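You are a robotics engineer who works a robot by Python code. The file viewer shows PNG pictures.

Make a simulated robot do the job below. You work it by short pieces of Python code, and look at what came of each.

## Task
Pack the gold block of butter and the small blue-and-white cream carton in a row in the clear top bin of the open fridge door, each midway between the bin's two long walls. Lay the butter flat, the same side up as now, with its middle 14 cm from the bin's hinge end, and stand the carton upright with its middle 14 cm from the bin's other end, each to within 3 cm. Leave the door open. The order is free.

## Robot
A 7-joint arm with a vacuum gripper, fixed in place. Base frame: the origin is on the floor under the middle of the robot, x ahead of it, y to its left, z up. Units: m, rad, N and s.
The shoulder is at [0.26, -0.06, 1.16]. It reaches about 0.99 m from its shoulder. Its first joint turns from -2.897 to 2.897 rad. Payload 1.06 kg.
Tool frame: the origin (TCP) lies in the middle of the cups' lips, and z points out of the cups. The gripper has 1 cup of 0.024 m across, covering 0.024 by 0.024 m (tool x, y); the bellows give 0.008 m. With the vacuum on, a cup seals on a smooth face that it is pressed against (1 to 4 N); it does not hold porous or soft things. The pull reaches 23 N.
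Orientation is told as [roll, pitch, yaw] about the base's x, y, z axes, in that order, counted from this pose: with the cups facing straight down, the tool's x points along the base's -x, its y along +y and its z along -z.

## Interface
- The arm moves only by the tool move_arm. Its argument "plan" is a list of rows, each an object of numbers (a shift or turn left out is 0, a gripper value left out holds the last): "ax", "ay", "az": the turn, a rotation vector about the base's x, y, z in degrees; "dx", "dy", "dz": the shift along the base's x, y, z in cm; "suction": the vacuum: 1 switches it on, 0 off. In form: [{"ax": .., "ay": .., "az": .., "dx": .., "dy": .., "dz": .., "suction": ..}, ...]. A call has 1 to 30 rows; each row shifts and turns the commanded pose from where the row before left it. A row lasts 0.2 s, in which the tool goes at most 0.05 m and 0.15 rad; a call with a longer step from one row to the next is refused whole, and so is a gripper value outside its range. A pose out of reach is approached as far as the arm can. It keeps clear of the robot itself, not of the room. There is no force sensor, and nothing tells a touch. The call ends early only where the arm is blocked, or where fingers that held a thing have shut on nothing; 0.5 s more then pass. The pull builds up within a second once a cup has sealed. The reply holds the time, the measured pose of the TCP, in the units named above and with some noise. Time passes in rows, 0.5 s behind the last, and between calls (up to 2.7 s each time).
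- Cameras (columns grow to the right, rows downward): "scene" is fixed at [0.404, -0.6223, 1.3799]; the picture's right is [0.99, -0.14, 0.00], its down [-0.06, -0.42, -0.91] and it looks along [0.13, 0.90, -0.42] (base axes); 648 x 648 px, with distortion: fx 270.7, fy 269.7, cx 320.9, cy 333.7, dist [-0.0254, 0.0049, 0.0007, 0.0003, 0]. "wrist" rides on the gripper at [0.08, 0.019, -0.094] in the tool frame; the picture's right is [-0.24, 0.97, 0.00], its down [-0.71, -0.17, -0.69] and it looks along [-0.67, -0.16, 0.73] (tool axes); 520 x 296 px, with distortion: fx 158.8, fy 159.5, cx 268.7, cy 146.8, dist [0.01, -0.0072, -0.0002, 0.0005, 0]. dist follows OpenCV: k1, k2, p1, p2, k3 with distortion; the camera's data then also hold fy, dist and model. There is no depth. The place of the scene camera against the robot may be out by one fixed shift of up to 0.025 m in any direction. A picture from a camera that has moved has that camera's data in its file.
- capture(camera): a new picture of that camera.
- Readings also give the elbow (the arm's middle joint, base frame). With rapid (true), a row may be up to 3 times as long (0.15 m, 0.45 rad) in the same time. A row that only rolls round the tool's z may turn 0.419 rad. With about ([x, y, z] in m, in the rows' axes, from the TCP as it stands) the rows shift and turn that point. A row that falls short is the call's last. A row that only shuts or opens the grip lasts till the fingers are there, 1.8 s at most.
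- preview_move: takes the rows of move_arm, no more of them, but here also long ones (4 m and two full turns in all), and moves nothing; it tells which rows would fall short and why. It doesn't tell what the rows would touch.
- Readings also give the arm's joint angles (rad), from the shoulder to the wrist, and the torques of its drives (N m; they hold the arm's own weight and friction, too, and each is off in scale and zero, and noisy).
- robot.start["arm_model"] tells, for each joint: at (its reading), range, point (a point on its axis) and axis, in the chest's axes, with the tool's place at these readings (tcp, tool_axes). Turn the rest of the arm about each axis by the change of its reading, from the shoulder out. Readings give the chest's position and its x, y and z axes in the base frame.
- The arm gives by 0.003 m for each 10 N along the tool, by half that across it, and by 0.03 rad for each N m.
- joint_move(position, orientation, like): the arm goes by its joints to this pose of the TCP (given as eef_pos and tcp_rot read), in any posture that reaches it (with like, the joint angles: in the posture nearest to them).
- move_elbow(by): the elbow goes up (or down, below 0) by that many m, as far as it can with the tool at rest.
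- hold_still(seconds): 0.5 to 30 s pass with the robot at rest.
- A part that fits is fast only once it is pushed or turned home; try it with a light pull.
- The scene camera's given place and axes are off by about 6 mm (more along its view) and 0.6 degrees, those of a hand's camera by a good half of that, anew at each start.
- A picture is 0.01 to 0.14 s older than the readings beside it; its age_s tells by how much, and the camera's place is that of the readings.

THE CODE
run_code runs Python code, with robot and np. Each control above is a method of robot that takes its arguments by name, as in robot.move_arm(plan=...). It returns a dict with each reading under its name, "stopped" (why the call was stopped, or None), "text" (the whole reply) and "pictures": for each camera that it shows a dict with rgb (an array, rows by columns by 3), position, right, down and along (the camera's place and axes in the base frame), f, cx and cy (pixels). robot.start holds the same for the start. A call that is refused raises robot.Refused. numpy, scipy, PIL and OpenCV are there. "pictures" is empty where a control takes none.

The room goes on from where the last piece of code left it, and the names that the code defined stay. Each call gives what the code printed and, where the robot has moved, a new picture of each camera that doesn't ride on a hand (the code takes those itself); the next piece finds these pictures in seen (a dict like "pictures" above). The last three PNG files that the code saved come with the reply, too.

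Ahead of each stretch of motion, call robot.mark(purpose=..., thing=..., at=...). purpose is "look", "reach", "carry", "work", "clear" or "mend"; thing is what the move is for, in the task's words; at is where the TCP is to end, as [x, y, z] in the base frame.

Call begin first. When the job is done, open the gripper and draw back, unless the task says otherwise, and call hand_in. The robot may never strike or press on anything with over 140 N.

Request:
begin()

```text
The code runs in /workdir/runs/start0.
t: 0.0
eef_pos: [0.6866, -0.1772, 1.1306]
tcp_rot: [0.0, 0.0, -0.002]
joint angles: [0.105, 0.25, -0.01, 2.07, 0.003, 0.822, -0.117]
joint torques: [-0.52, -16.03, -0.76, -7.86, -0.61, -0.01, 0.16]
elbow: [0.4016, -0.0741, 1.5483]
chest position: [0.2608, -0.0006, 1.1599]
chest axes: [[1.0, 0.0, -0.0011], [0.0, 1.0, 0.0004], [0.0011, -0.0004, 1.0]]
at 0 s; pictures: scene
```

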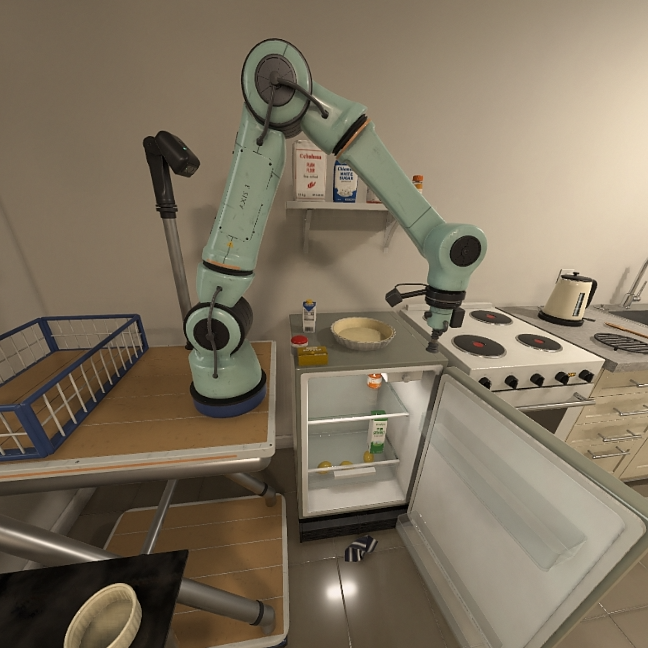

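```python
import cv2, json
from PIL import Image
s=robot.start
for k,v in s.items():
    if k!='pictures': print(k, v)
for k,v in s['pictures'].items():
    print(k,{a:(b if a!='rgb' else b.shape) for a,b in v.items()})
w=robot.capture(camera='wrist')
print(w['text'])
for k,v in w['pictures'].items():
    print(k,{a:(b if a!='rgb' else b.shape) for a,b in v.items()})
sc=s['pictures']['scene']
Image.fromarray(w['pictures']['wrist']['rgb']).resize((1560,888),Image.LANCZOS).save('w0.png')
Image.fromarray(sc['rgb']).crop((270,270,470,420)).resize((1400,1050),Image.LANCZOS).save('s0a.png')
Image.fromarray(sc['rgb']).crop((370,340,648,648)).resize((1112,1232),Image.LANCZOS).save('s0b.png')
```

```text
stopped None
text t: 0.0
eef_pos: [0.6866, -0.1772, 1.1306]
tcp_rot: [0.0, 0.0, -0.002]
joint angles: [0.105, 0.25, -0.01, 2.07, 0.003, 0.822, -0.117]
joint torques: [-0.52, -16.03, -0.76, -7.86, -0.61, -0.01, 0.16]
elbow: [0.4016, -0.0741, 1.5483]
chest position: [0.2608, -0.0006, 1.1599]
chest axes: [[1.0, 0.0, -0.0011], [0.0, 1.0, 0.0004], [0.0011, -0.0004, 1.0]]
t 0.0
eef_pos [0.6866, -0.1772, 1.1306]
tcp_rot [0.0, 0.0, -0.002]
joint angles [0.105, 0.25, -0.01, 2.07, 0.003, 0.822, -0.117]
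joint torques [-0.52, -16.03, -0.76, -7.86, -0.61, -0.01, 0.16]
elbow [0.4016, -0.0741, 1.5483]
chest position [0.2608, -0.0006, 1.1599]
chest axes [[1.0, 0.0, -0.0011], [0.0, 1.0, 0.0004], [0.0011, -0.0004, 1.0]]
arm_model {'at': [0.10507, 0.24993, -0.01065, 2.06961, 0.00367, 0.82222, -0.11764], 'range': [[-2.86234, 2.86234], [-1.46608, 2.05949], [-2.56563, 2.56563], [0.03491, 2.56563], [-2.86234, 2.86234], [-2.00713, 2.00713], [-3.00197, 3.00197]], 'point': [[-0.0011, -0.0596, -0.1494], [-0.0012, -0.0596, 0.0006], [0.0291, -0.0628, 0.1208], [0.1381, -0.0746, 0.3916], [0.2502, -0.0877, 0.3408], [0.4238, -0.1769, 0.1714], [0.4239, -0.1769, 0.1014]], 'axis': [[0.0011, -0.0004, -1.0], [0.1048, 0.9945, -0.0002], [0.2449, -0.0256, 0.9692], [0.115, 0.9934, -0.0028], [0.7283, -0.0862, -0.6798], [0.1174, 0.9931, -0.0002], [0.001, -0.0003, -1.0]], 'slides': [False, False, False, False, False, False, False], 'tcp': [0.424, -0.1769, -0.0266], 'tool_axes': [[-1.0, 0.0, -0.001], [0.0, 1.0, -0.0003], [0.001, -0.0003, -1.0]]}
scene {'position': array([ 0.404 , -0.6223,  1.3799]), 'right': array([ 0.9898, -0.1428,  0.    ]), 'down': array([-0.0602, -0.4175, -0.9067]), 'along': array([ 0.1295,  0.8974, -0.4218]), 'f': 270.7, 'cx': 320.9, 'cy': 333.7, 'fy': 269.7, 'dist': array([-0.0254,  0.0049,  0.0007,  0.0003,  0.    ]), 'model': 'radial', 'age_s': 0.114, 'rgb': (648, 648, 3)}
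wrist {'position': array([ 0.6064, -0.1593,  1.2249]), 'right': array([2.367e-01, 9.716e-01, 7.000e-04]), 'down': array([ 0.7088, -0.1731,  0.6838]), 'along': array([ 0.6645, -0.1613, -0.7297]), 'f': 158.8, 'cx': 268.7, 'cy': 146.8, 'fy': 159.5, 'dist': array([ 0.01  , -0.0072, -0.0002,  0.0005,  0.    ]), 'model': 'radial', 'age_s': 0.033, 'rgb': (296, 520, 3)}
taken
wrist {'position': array([ 0.6064, -0.1593,  1.2249]), 'right': array([2.367e-01, 9.716e-01, 7.000e-04]), 'down': array([ 0.7088, -0.1731,  0.6838]), 'along': array([ 0.6645, -0.1613, -0.7297]), 'f': 158.8, 'cx': 268.7, 'cy': 146.8, 'fy': 159.5, 'dist': array([ 0.01  , -0.0072, -0.0002,  0.0005,  0.    ]), 'model': 'radial', 'age_s': 0.033, 'rgb': (296, 520, 3)}
at 0 s; pictures: w0.png, s0a.png, s0b.png
```

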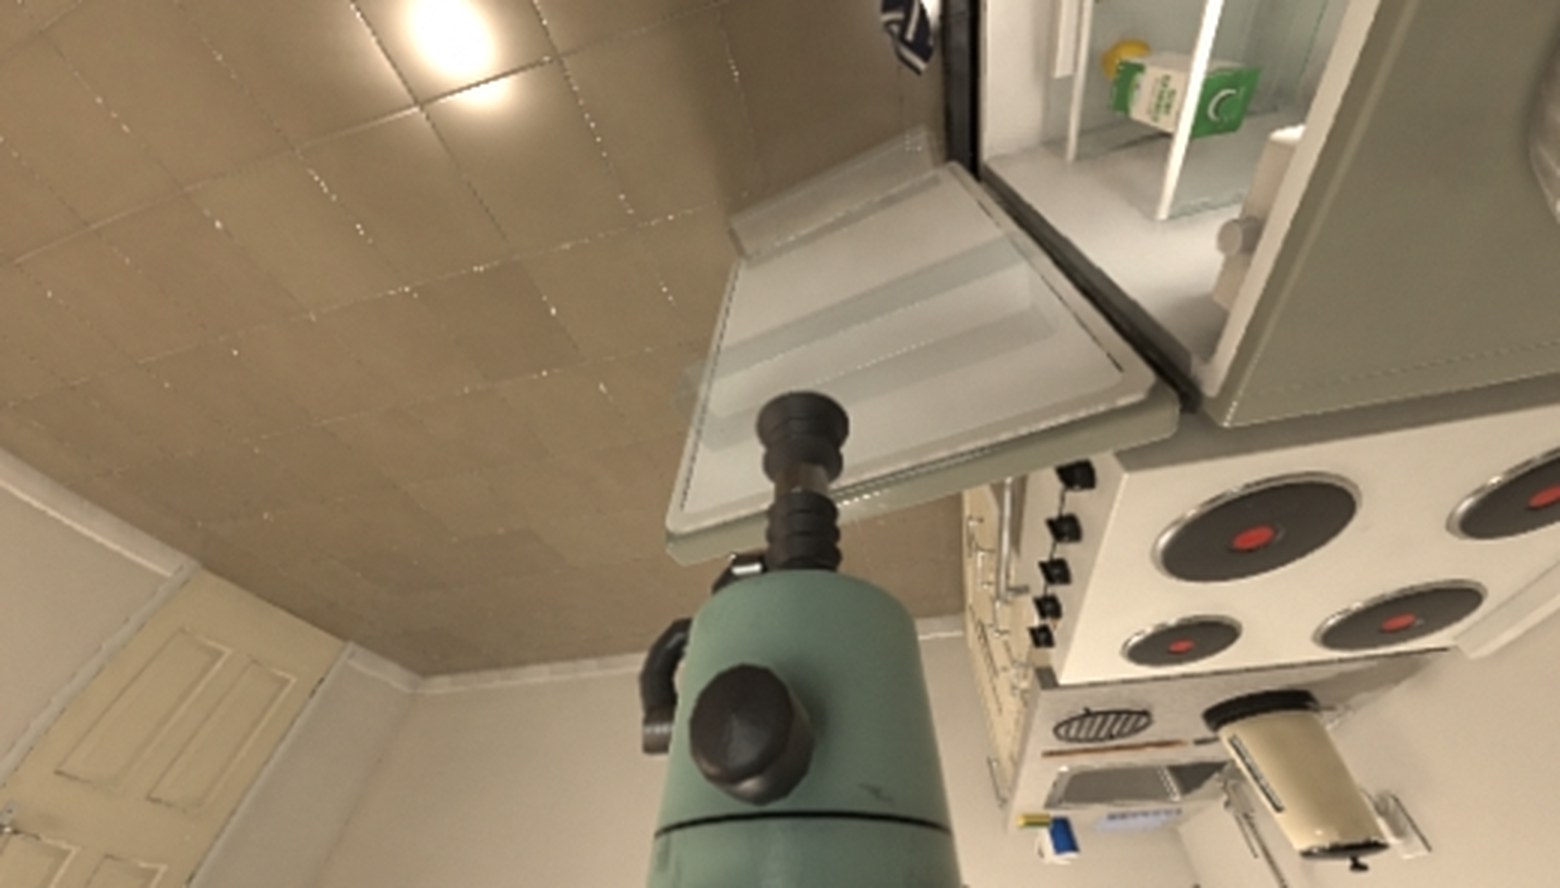

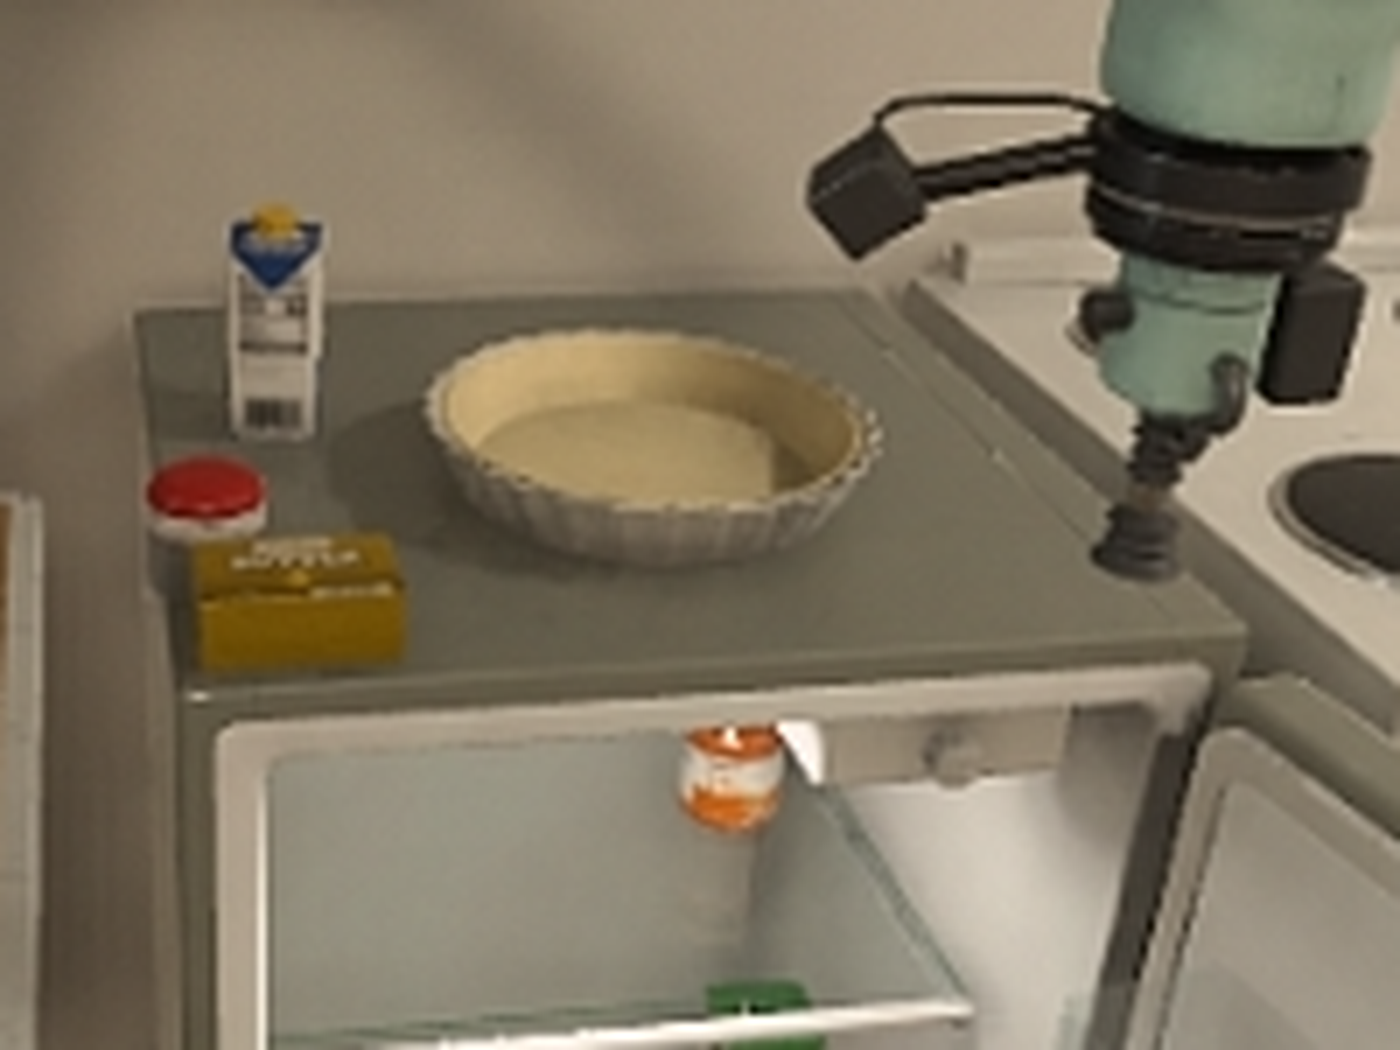

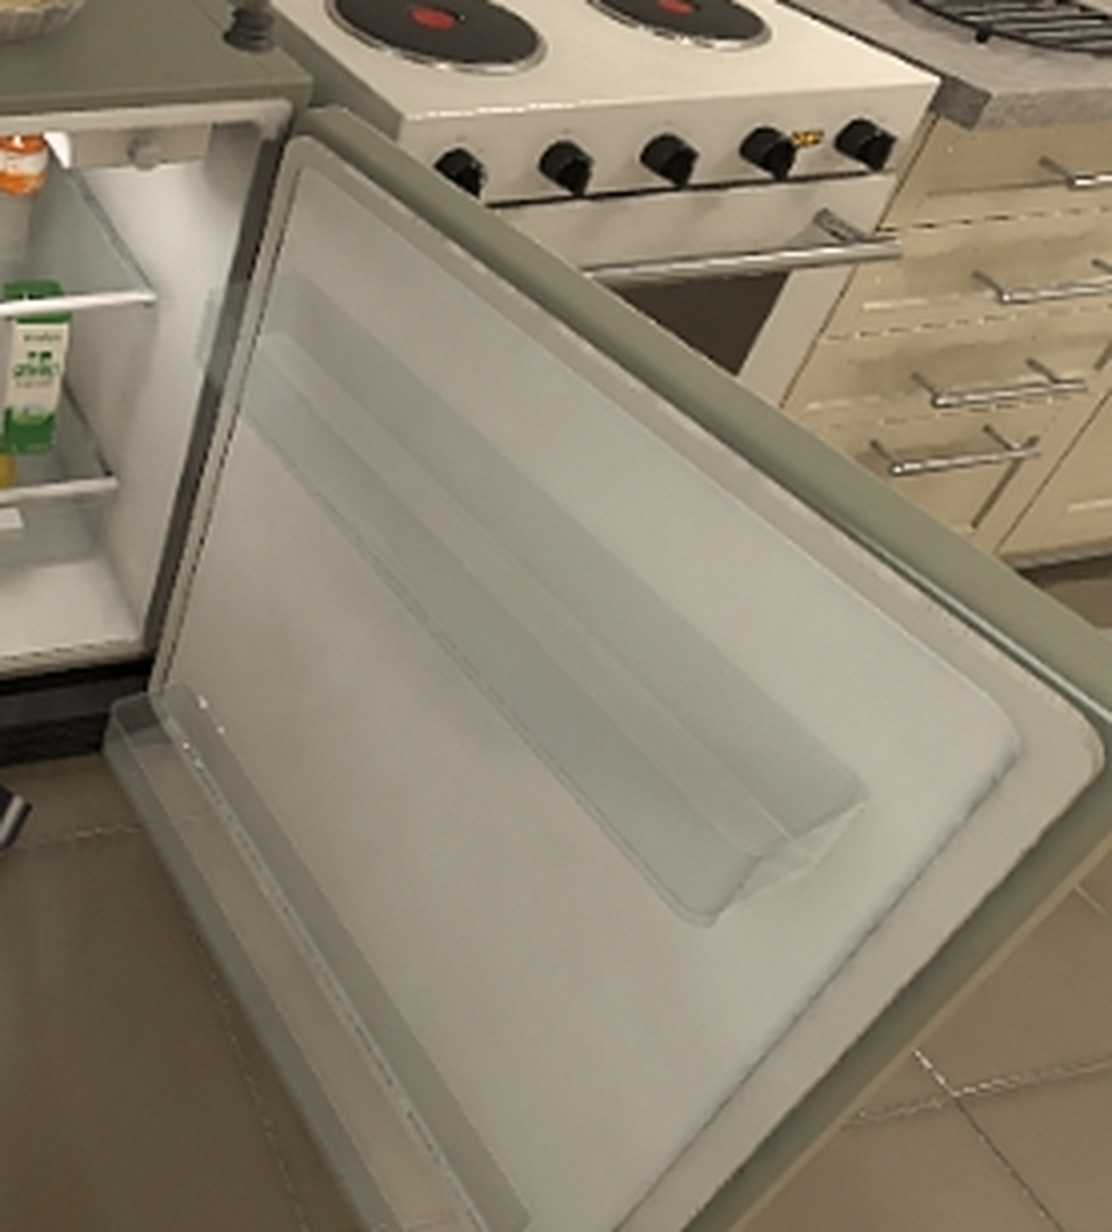

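```python
def cap(cam,n=8):
    ps=[robot.capture(camera=cam)['pictures'][cam] for i in range(n)]
    p=dict(ps[-1]); p['rgb']=np.mean([q['rgb'].astype(float) for q in ps],0)
    for k in ['position','right','down','along']:
        p[k]=np.mean([q[k] for q in ps],0)
    return p
def K(p): return np.array([[p['f'],0,p['cx']],[0,p['fy'],p['cy']],[0,0,1.]])
def Rc(p): return np.array([p['right'],p['down'],p['along']])
def ray(p,u,v):
    x=cv2.undistortPointsIter(np.array([[[u,v]]],float),K(p),np.array(p['dist'],float),None,None,(3,100,1e-10))[0,0]
    d=Rc(p).T@np.array([x[0],x[1],1]); return d/np.linalg.norm(d)
def proj(p,X):
    X=np.atleast_2d(X).astype(float); c=(X-p['position'])@Rc(p).T
    return cv2.projectPoints(c,np.zeros(3),np.zeros(3),K(p),np.array(p['dist'],float))[0][:,0]
def onz(p,u,v,z):
    d=ray(p,u,v); return p['position']+d*(z-p['position'][2])/d[2]
def tri(obs):
    A=np.zeros((3,3));b=np.zeros(3)
    for p,u,v in obs:
        d=ray(p,u,v);M=np.eye(3)-np.outer(d,d);A+=M;b+=M@p['position']
    X=np.linalg.solve(A,b)
    return X,[np.round(proj(p,X)[0]-[u,v],1) for p,u,v in obs]
from PIL import ImageDraw
def show(p,box,sc,name,lo=None,hi=None,lines=(),pts=(),grid=10,clahe=False):
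    x0,y0,x1,y1=box
    a=np.array(p['rgb'],float)[y0:y1,x0:x1]
    if lo is not None: a=(a-lo)/(hi-lo)*255
    a=cv2.resize(a,None,fx=sc,fy=sc,interpolation=cv2.INTER_CUBIC)
    if clahe:
        a=128+(a-cv2.GaussianBlur(a,(0,0),sc*clahe[0]))*clahe[1]
    im=Image.fromarray(np.clip(a,0,255).astype(np.uint8)); d=ImageDraw.Draw(im)
    T=lambda u,v:((u-x0+.5)*sc,(v-y0+.5)*sc)
    if grid:
        for u in range(-(-x0//grid)*grid,x1,grid):
            X=T(u,0)[0]; d.line([X,0,X,8],fill=(255,255,0)); d.text((X+2,8),str(u),fill=(255,0,0))
        for v in range(-(-y0//grid)*grid,y1,grid):
            Y=T(0,v)[1]; d.line([0,Y,8,Y],fill=(255,255,0)); d.text((10,Y-5),str(v),fill=(255,0,0))
    for L in lines:
        A,B=np.array(L[0]),np.array(L[1]); col=L[2] if len(L)>2 else (255,0,0)
        P=A+np.linspace(0,1,30)[:,None]*(B-A)
        P=P[(P-p['position'])@p['along']>0.02]
        if len(P)<2: continue
        q=proj(p,P); d.line([T(*x) for x in q],fill=col)
    for P in pts:
        u,v=T(*proj(p,P)[0]); d.ellipse([u-3,v-3,u+3,v+3],outline=(0,0,255))
    im.save(name)
S0=cap('scene',16); W0=cap('wrist',16)
print(robot.capture(camera='scene')['text'])
show(S0,(405,390,505,490),12,'a.png',clahe=(6,6))
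show(S0,(510,490,620,600),11,'b.png',clahe=(6,8))
show(W0,(210,30,410,200),7,'c.png',clahe=(6,5))
```

```text
taken
at 0 s; pictures: a.png, b.png, c.png
```

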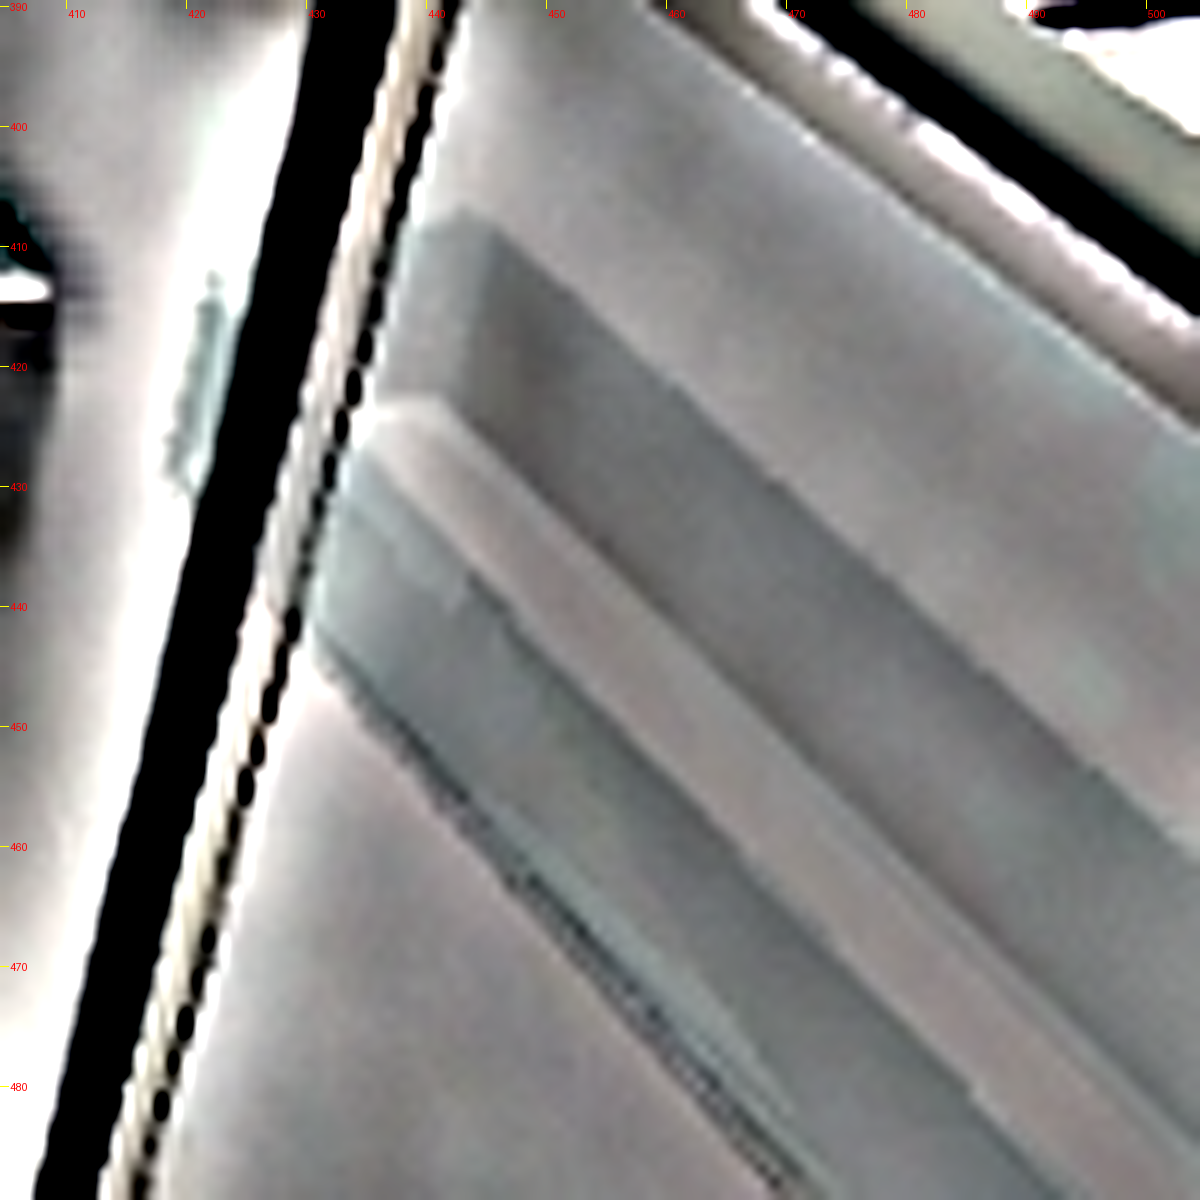

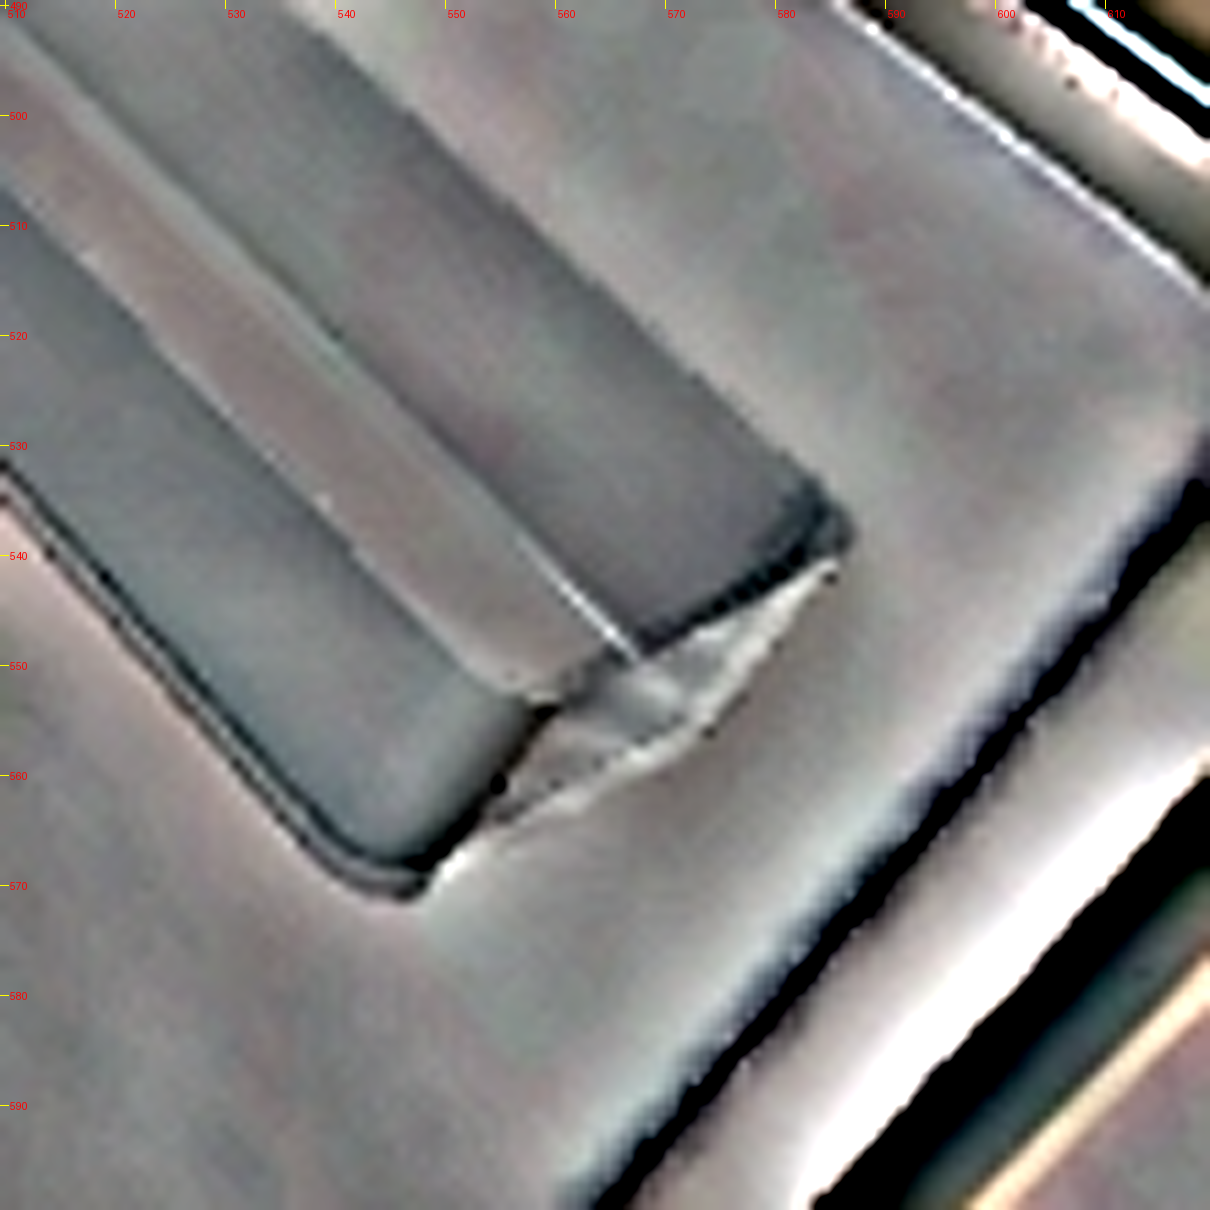

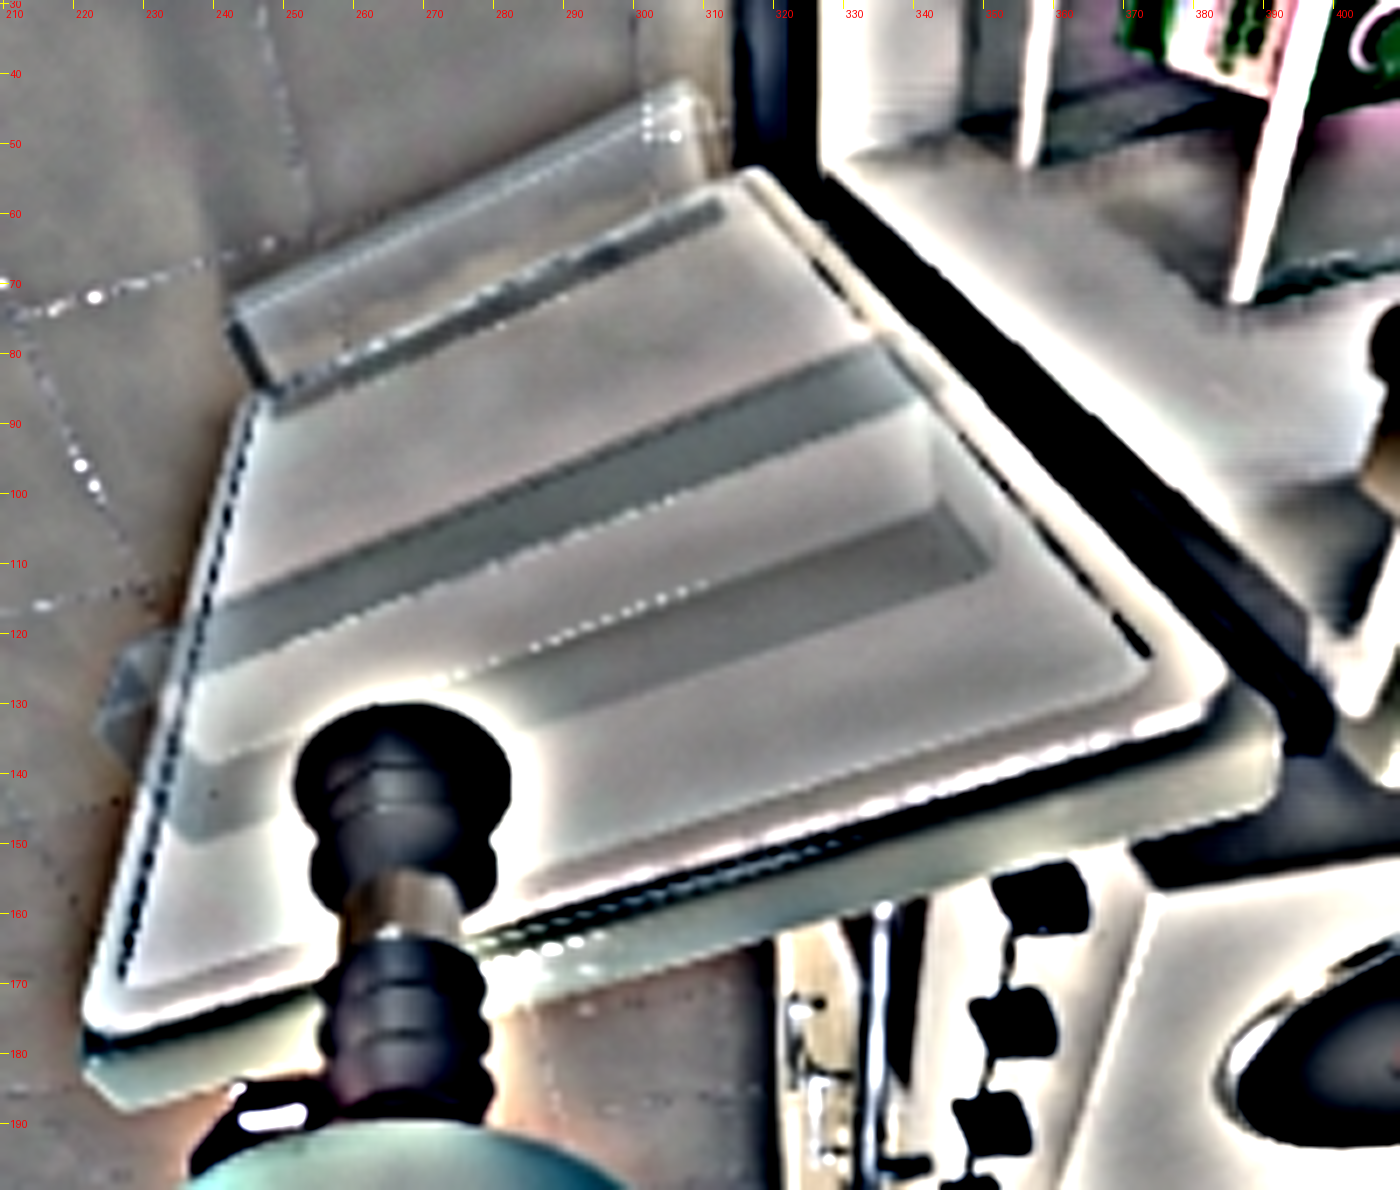

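```python
pairs={'hbt':((445,408),(351.5,110.5)),'hbb':((441,422.5),(343.5,102)),'fbt':((587,538),(236,150)),'fbb':((572,555),(239.5,139)),
'fft':((558,553),(224,131)),'ffb':((546,571),(228,121)),'hft':((422,412),(342,86)),'hfb':((418,429),(334,78))}
for k,(a,b) in pairs.items():
    X,e=tri([(S0,*a),(W0,*b)]);print(k,X.round(3),e)
print(proj(S0,[0.6866,-0.1772,1.1306]),proj(W0,[0.6866,-0.1772,1.1306]))
show(S0,(400,290,610,410),7,'a.png',pts=[[0.6866,-0.1772,1.1306]])
show(W0,(320,100,520,240),7,'b.png')
show(S0,(280,290,345,380),14,'c.png')
```

```text
hbt [0.937 0.044 0.754] [array([ 0.8, -0.3]), array([ 0.1, -0.8])]
hbb [0.933 0.038 0.695] [array([ 1.4, -0.4]), array([ 0.2, -1.4])]
fbt [ 0.999 -0.389  0.77 ] [array([ 2.9, -1.3]), array([-0.2, -1.6])]
fbb [ 1.002 -0.385  0.698] [array([ 3.5, -1.3]), array([-0.2, -1.8])]
fft [ 0.912 -0.401  0.762] [array([ 0.1, -0. ]), array([ 0. , -0.1])]
ffb [ 0.915 -0.401  0.692] [array([ 0.6, -0.1]), array([-0. , -0.3])]
hft [ 0.821 -0.006  0.795] [array([ 1.4, -0.3]), array([ 0.3, -1.7])]
hfb [ 0.823 -0.005  0.723] [array([ 2.3, -0.3]), array([ 0.5, -2.6])]
[[428.63783265 345.24904771]] [[270.63857472 141.00868817]]
at 0 s; pictures: a.png, b.png, c.png
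```

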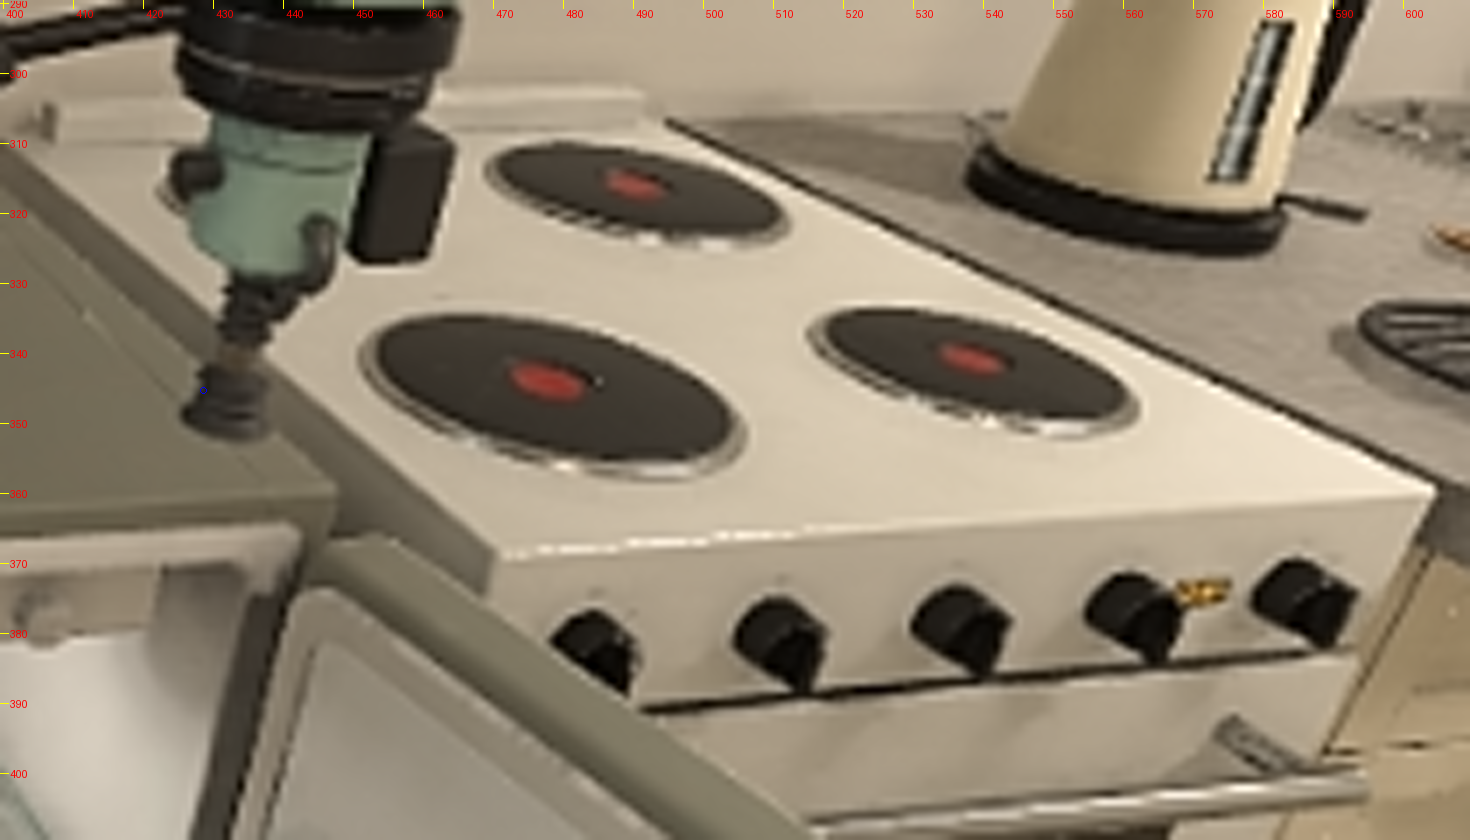

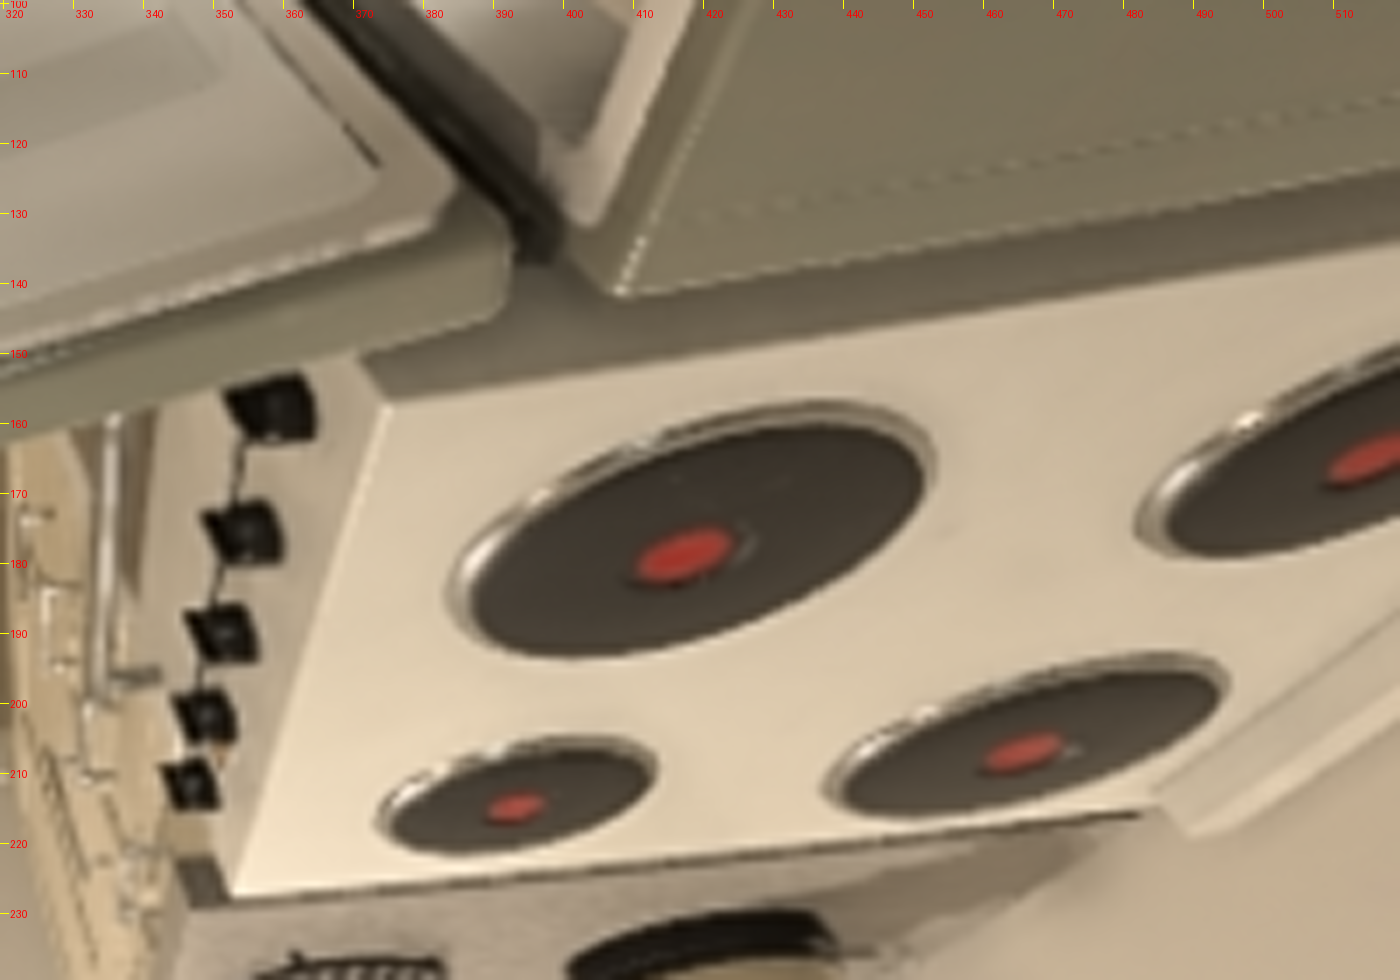

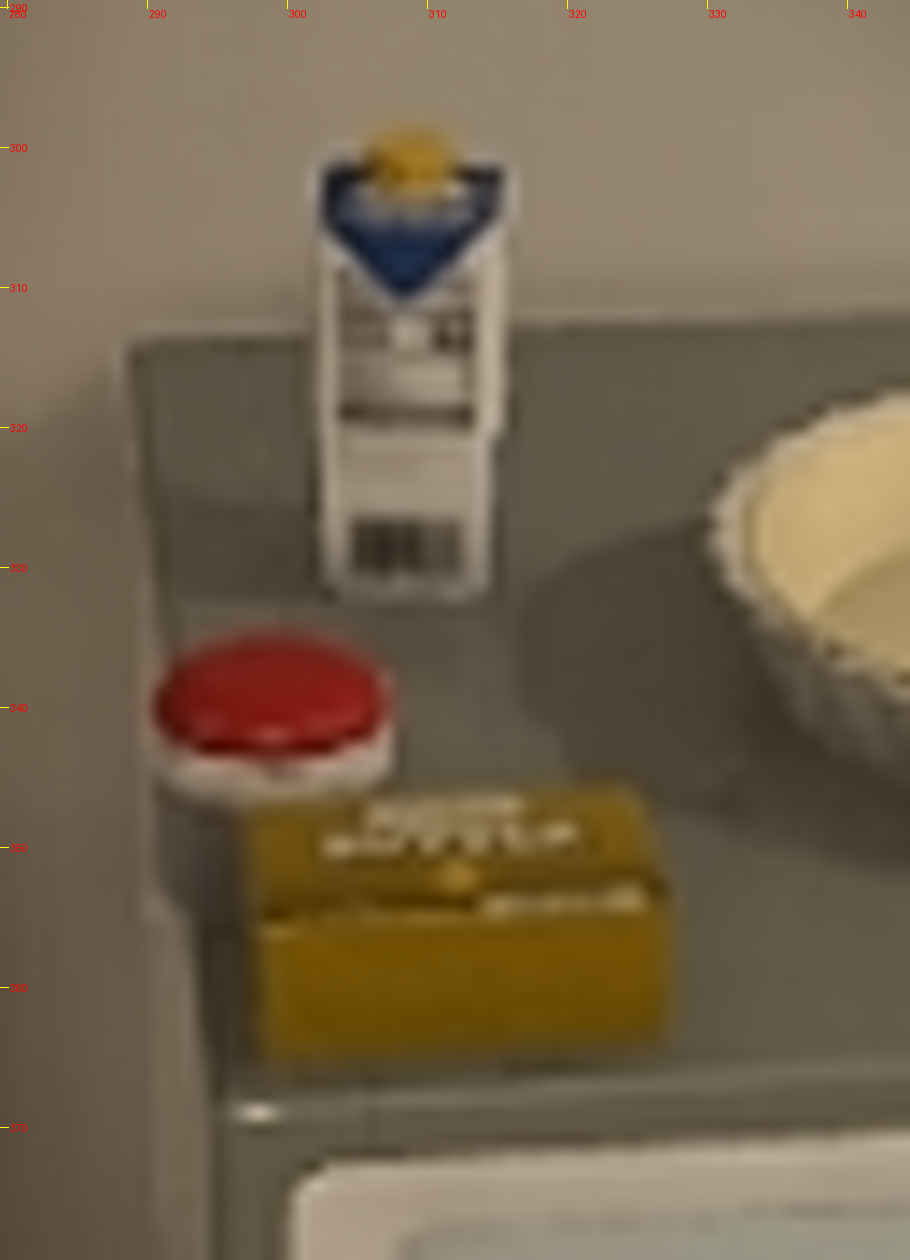

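```python
pairs2={'fr_corner':((447,359.5),(408,141.5)),'r1':((477.7,344),(417,179)),'r2':((538.3,341),(393.2,214.8)),'r3':((490,316),(465.5,207)),'st1':((470.3,368.5),(374.8,157.2)),'st2':((604.5,359.3),(352.3,227.5))}
for k,(a,b) in pairs2.items():
    X,e=tri([(S0,*a),(W0,*b)]);print(k,X.round(3),e)
for z in (0.90,0.92,0.94):
    print(z,[onz(S0,*q,z).round(3) for q in [(298.5,365.5),(327,364),(302.5,332),(314.5,332),(295,368.5),(447,359.5),(289,314)]])
am=s['arm_model']; cp=np.array(s['chest position']); ca=np.array(s['chest axes'])
JP=[cp+np.array(q)@ca for q in am['point']]; JA=[np.array(q)@ca for q in am['axis']]
print(np.round(JP,3))
show(S0,(160,20,500,430),3,'a.png',pts=JP,lines=[(p-a*.1,p+a*.1) for p,a in zip(JP,JA)],grid=20)
```

```text
fr_corner [0.98  0.149 0.887] [array([ 1.1, -0.9]), array([-0.4, -1.7])]
r1 [1.14  0.209 0.911] [array([ 0.8, -1.4]), array([-1.2, -1.8])]
r2 [1.405 0.203 0.911] [array([ 0.7, -2.1]), array([-1.5, -2.1])]
r3 [1.386 0.462 0.919] [array([ 0.3, -1.5]), array([-2. , -1.7])]
st1 [1.009 0.062 0.901] [array([ 1.1, -1.1]), array([-0.5, -1.7])]
st2 [1.532 0.05  0.905] [array([ 1. , -2.5]), array([-1.1, -2. ])]
0.9 [array([0.441, 0.158, 0.9  ]), array([0.537, 0.154, 0.9  ]), array([0.476, 0.427, 0.9  ]), array([0.527, 0.42 , 0.9  ]), array([0.428, 0.141, 0.9  ]), array([0.958, 0.123, 0.9  ]), array([0.427, 0.653, 0.9  ])]
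0.92 [array([0.439, 0.126, 0.92 ]), array([0.531, 0.122, 0.92 ]), array([0.473, 0.383, 0.92 ]), array([0.522, 0.376, 0.92 ]), array([0.427, 0.109, 0.92 ]), array([0.935, 0.092, 0.92 ]), array([0.426, 0.6  , 0.92 ])]
0.94 [array([0.438, 0.093, 0.94 ]), array([0.526, 0.089, 0.94 ]), array([0.47, 0.34, 0.94]), array([0.517, 0.333, 0.94 ]), array([0.426, 0.077, 0.94 ]), array([0.912, 0.061, 0.94 ]), array([0.425, 0.547, 0.94 ])]
[[ 0.26  -0.06   1.01 ]
 [ 0.26  -0.06   1.16 ]
 [ 0.29  -0.063  1.281]
 [ 0.399 -0.075  1.551]
 [ 0.511 -0.088  1.5  ]
 [ 0.685 -0.178  1.331]
 [ 0.685 -0.178  1.261]]
at 0 s; pictures: a.png
```

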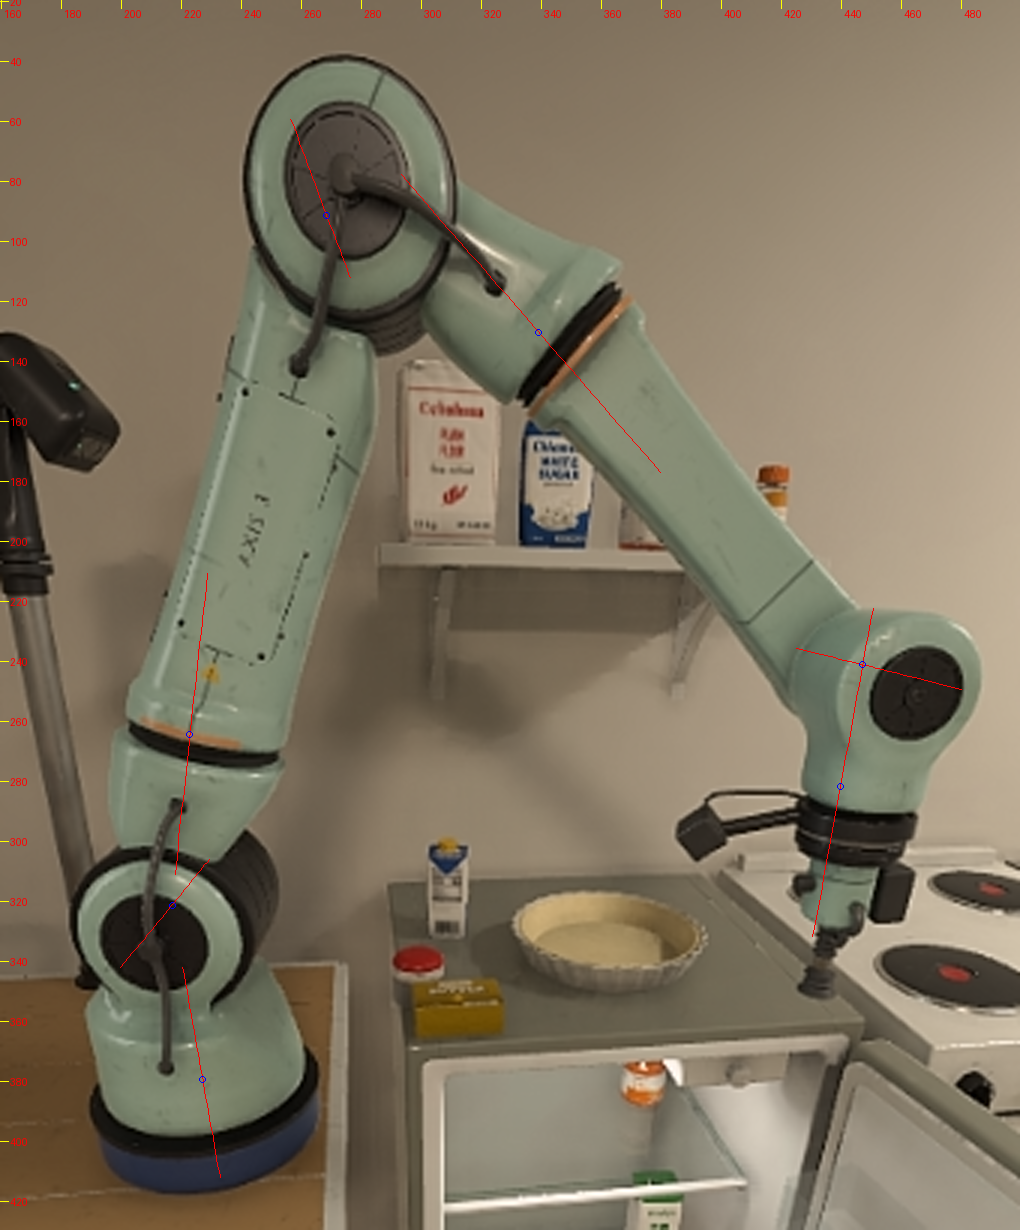

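```python
from scipy.spatial.transform import Rotation as Rot, Slerp
from scipy.optimize import least_squares
R0=np.diag([-1.,1,-1])
last=s
def pose(r=None):
    r=r or last
    return np.array(r['eef_pos'],float),Rot.from_euler('xyz',r['tcp_rot'])
def yaw(d): return Rot.from_euler('z',d,degrees=True)
def rows_from(P,Rs,suction=None):
    out=[]
    for i in range(1,len(P)):
        d=(P[i]-P[i-1])*100; a=(Rs[i]*Rs[i-1].inv()).as_rotvec(degrees=True)
        r=dict(dx=float(d[0]),dy=float(d[1]),dz=float(d[2]),ax=float(a[0]),ay=float(a[1]),az=float(a[2]))
        if suction is not None: r['suction']=suction
        out.append(r)
    return out
def prof(n,ramp=3):
    v=np.array([min(1,(i+.7)/ramp,(n-1-i+.7)/ramp) for i in range(n)]); return np.r_[0,np.cumsum(v)]/v.sum()
def line(p1,R1=None,step=0.04,astep=0.12,suction=None,start=None,ramp=3):
    p0,Ra=start or pose(); R1=Ra if R1 is None else R1; p1=np.array(p1,float)
    L=np.linalg.norm(p1-p0); A=(R1*Ra.inv()).magnitude()
    for n in range(1,31):
        t=prof(n,ramp); m=np.diff(t).max()
        if m*L<=step and m*A<=astep: break
    t=np.clip(t,0,1)
    return rows_from(p0+t[:,None]*(p1-p0),Slerp([0,1],Rot.concatenate([Ra,R1]))(t),suction)
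def go(rows,**k):
    global last
    last=robot.move_arm(plan=rows,**k); print(last['text']); return last
rows=line([0.485,0.20,1.07],yaw(28))
print(len(rows)); print(robot.preview_move(plan=rows)['text'])
```

```text
14
every row is in reach
at 0 s; pictures: scene
```

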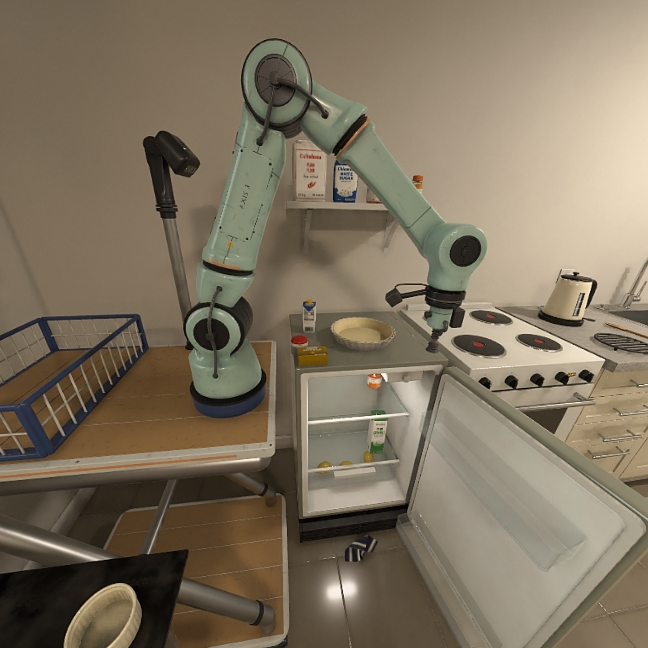

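```python
robot.mark(purpose='reach',thing='gold block of butter',at=[0.485,0.20,0.93])
go(rows)
W1=cap('wrist',12); S1=cap('scene',12); T1=pose()
show(W1,(0,0,520,296),3,'a.png',grid=20)
```

```text
t: 3.8
eef_pos: [0.4848, 0.1993, 1.0724]
tcp_rot: [-0.002, -0.001, 0.491]
joint angles: [-0.627, 0.164, 0.459, 2.445, -0.141, 0.553, 0.709]
joint torques: [-0.84, -12.24, 0.27, -6.26, -0.41, -0.07, 0.23]
elbow: [0.3287, 0.0147, 1.5639]
joints allow a turn about the tool's z of: [2.443, -4.538]
chest position: [0.2608, -0.0001, 1.1593]
chest axes: [[1.0, 0.0001, -0.0009], [-0.0001, 1.0, -0.0002], [0.0009, 0.0002, 1.0]]
at 4 s; pictures: scene, a.png
```

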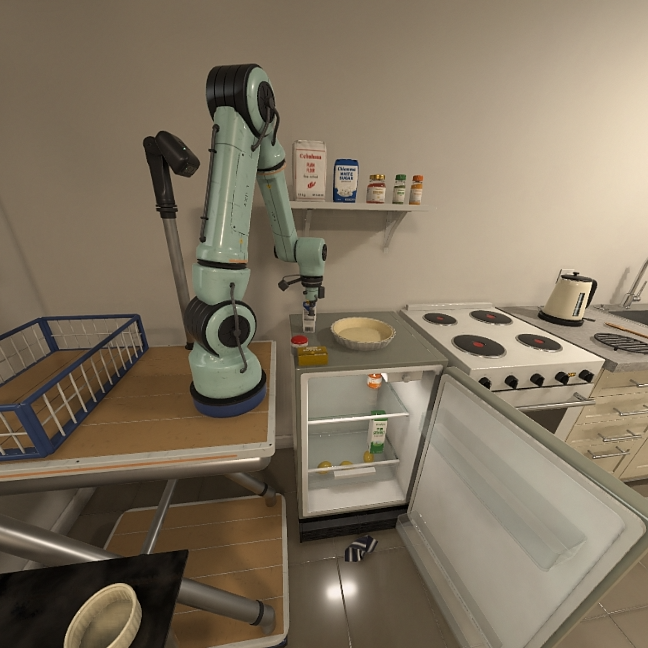

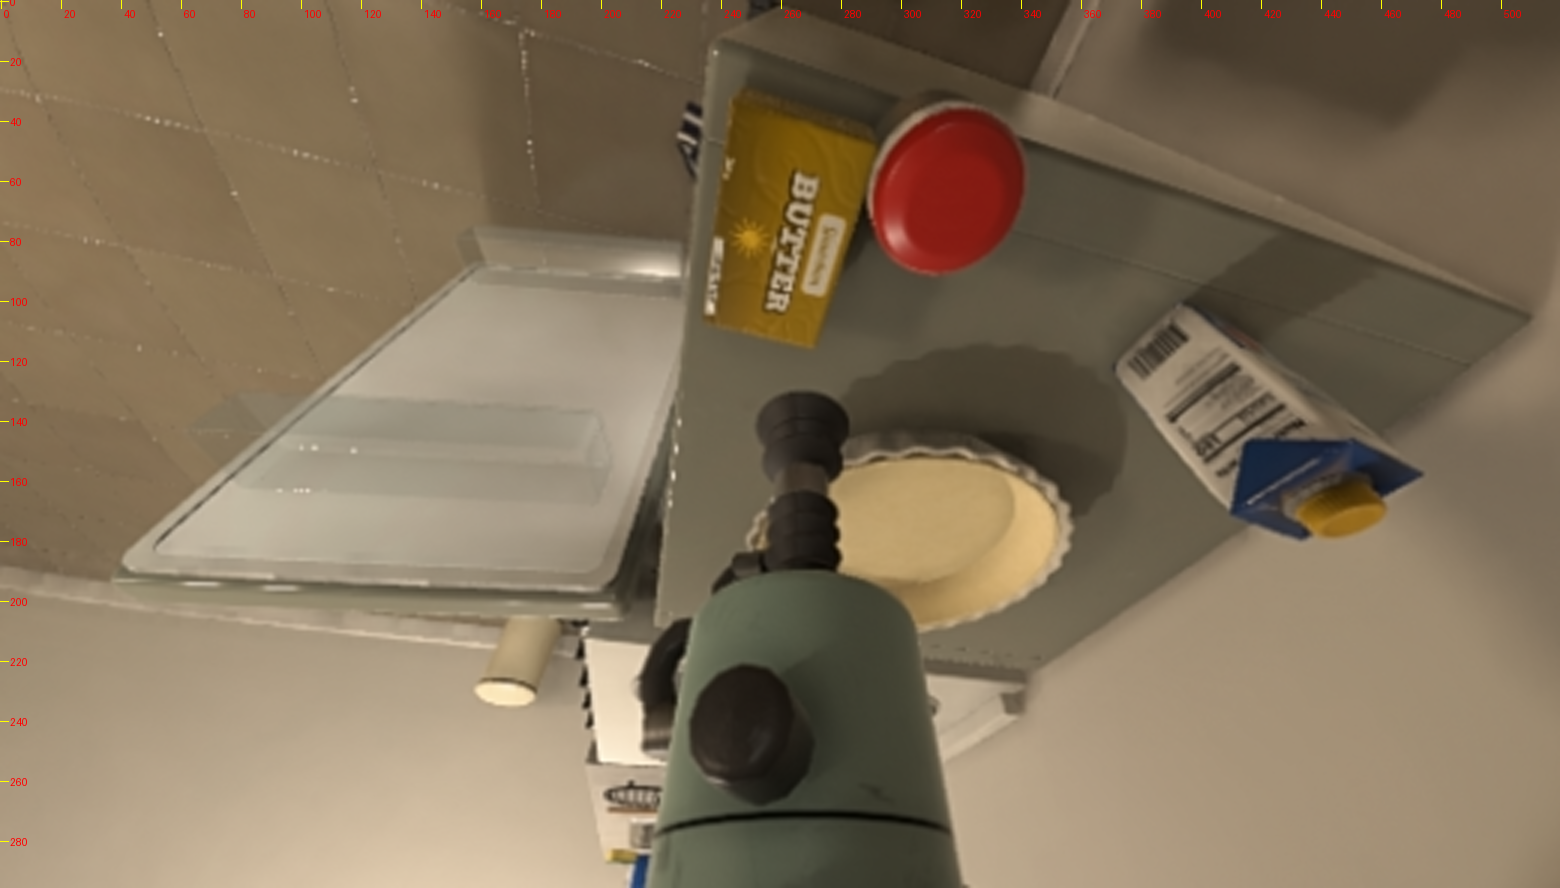

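```python
show(W1,(215,0,345,130),9,'a.png',0,200)
show(W1,(360,90,490,195),10,'b.png',0,200)
show(W1,(30,65,240,220),7,'c.png',clahe=(6,5))
```

```text
at 4 s; pictures: a.png, b.png, c.png
```

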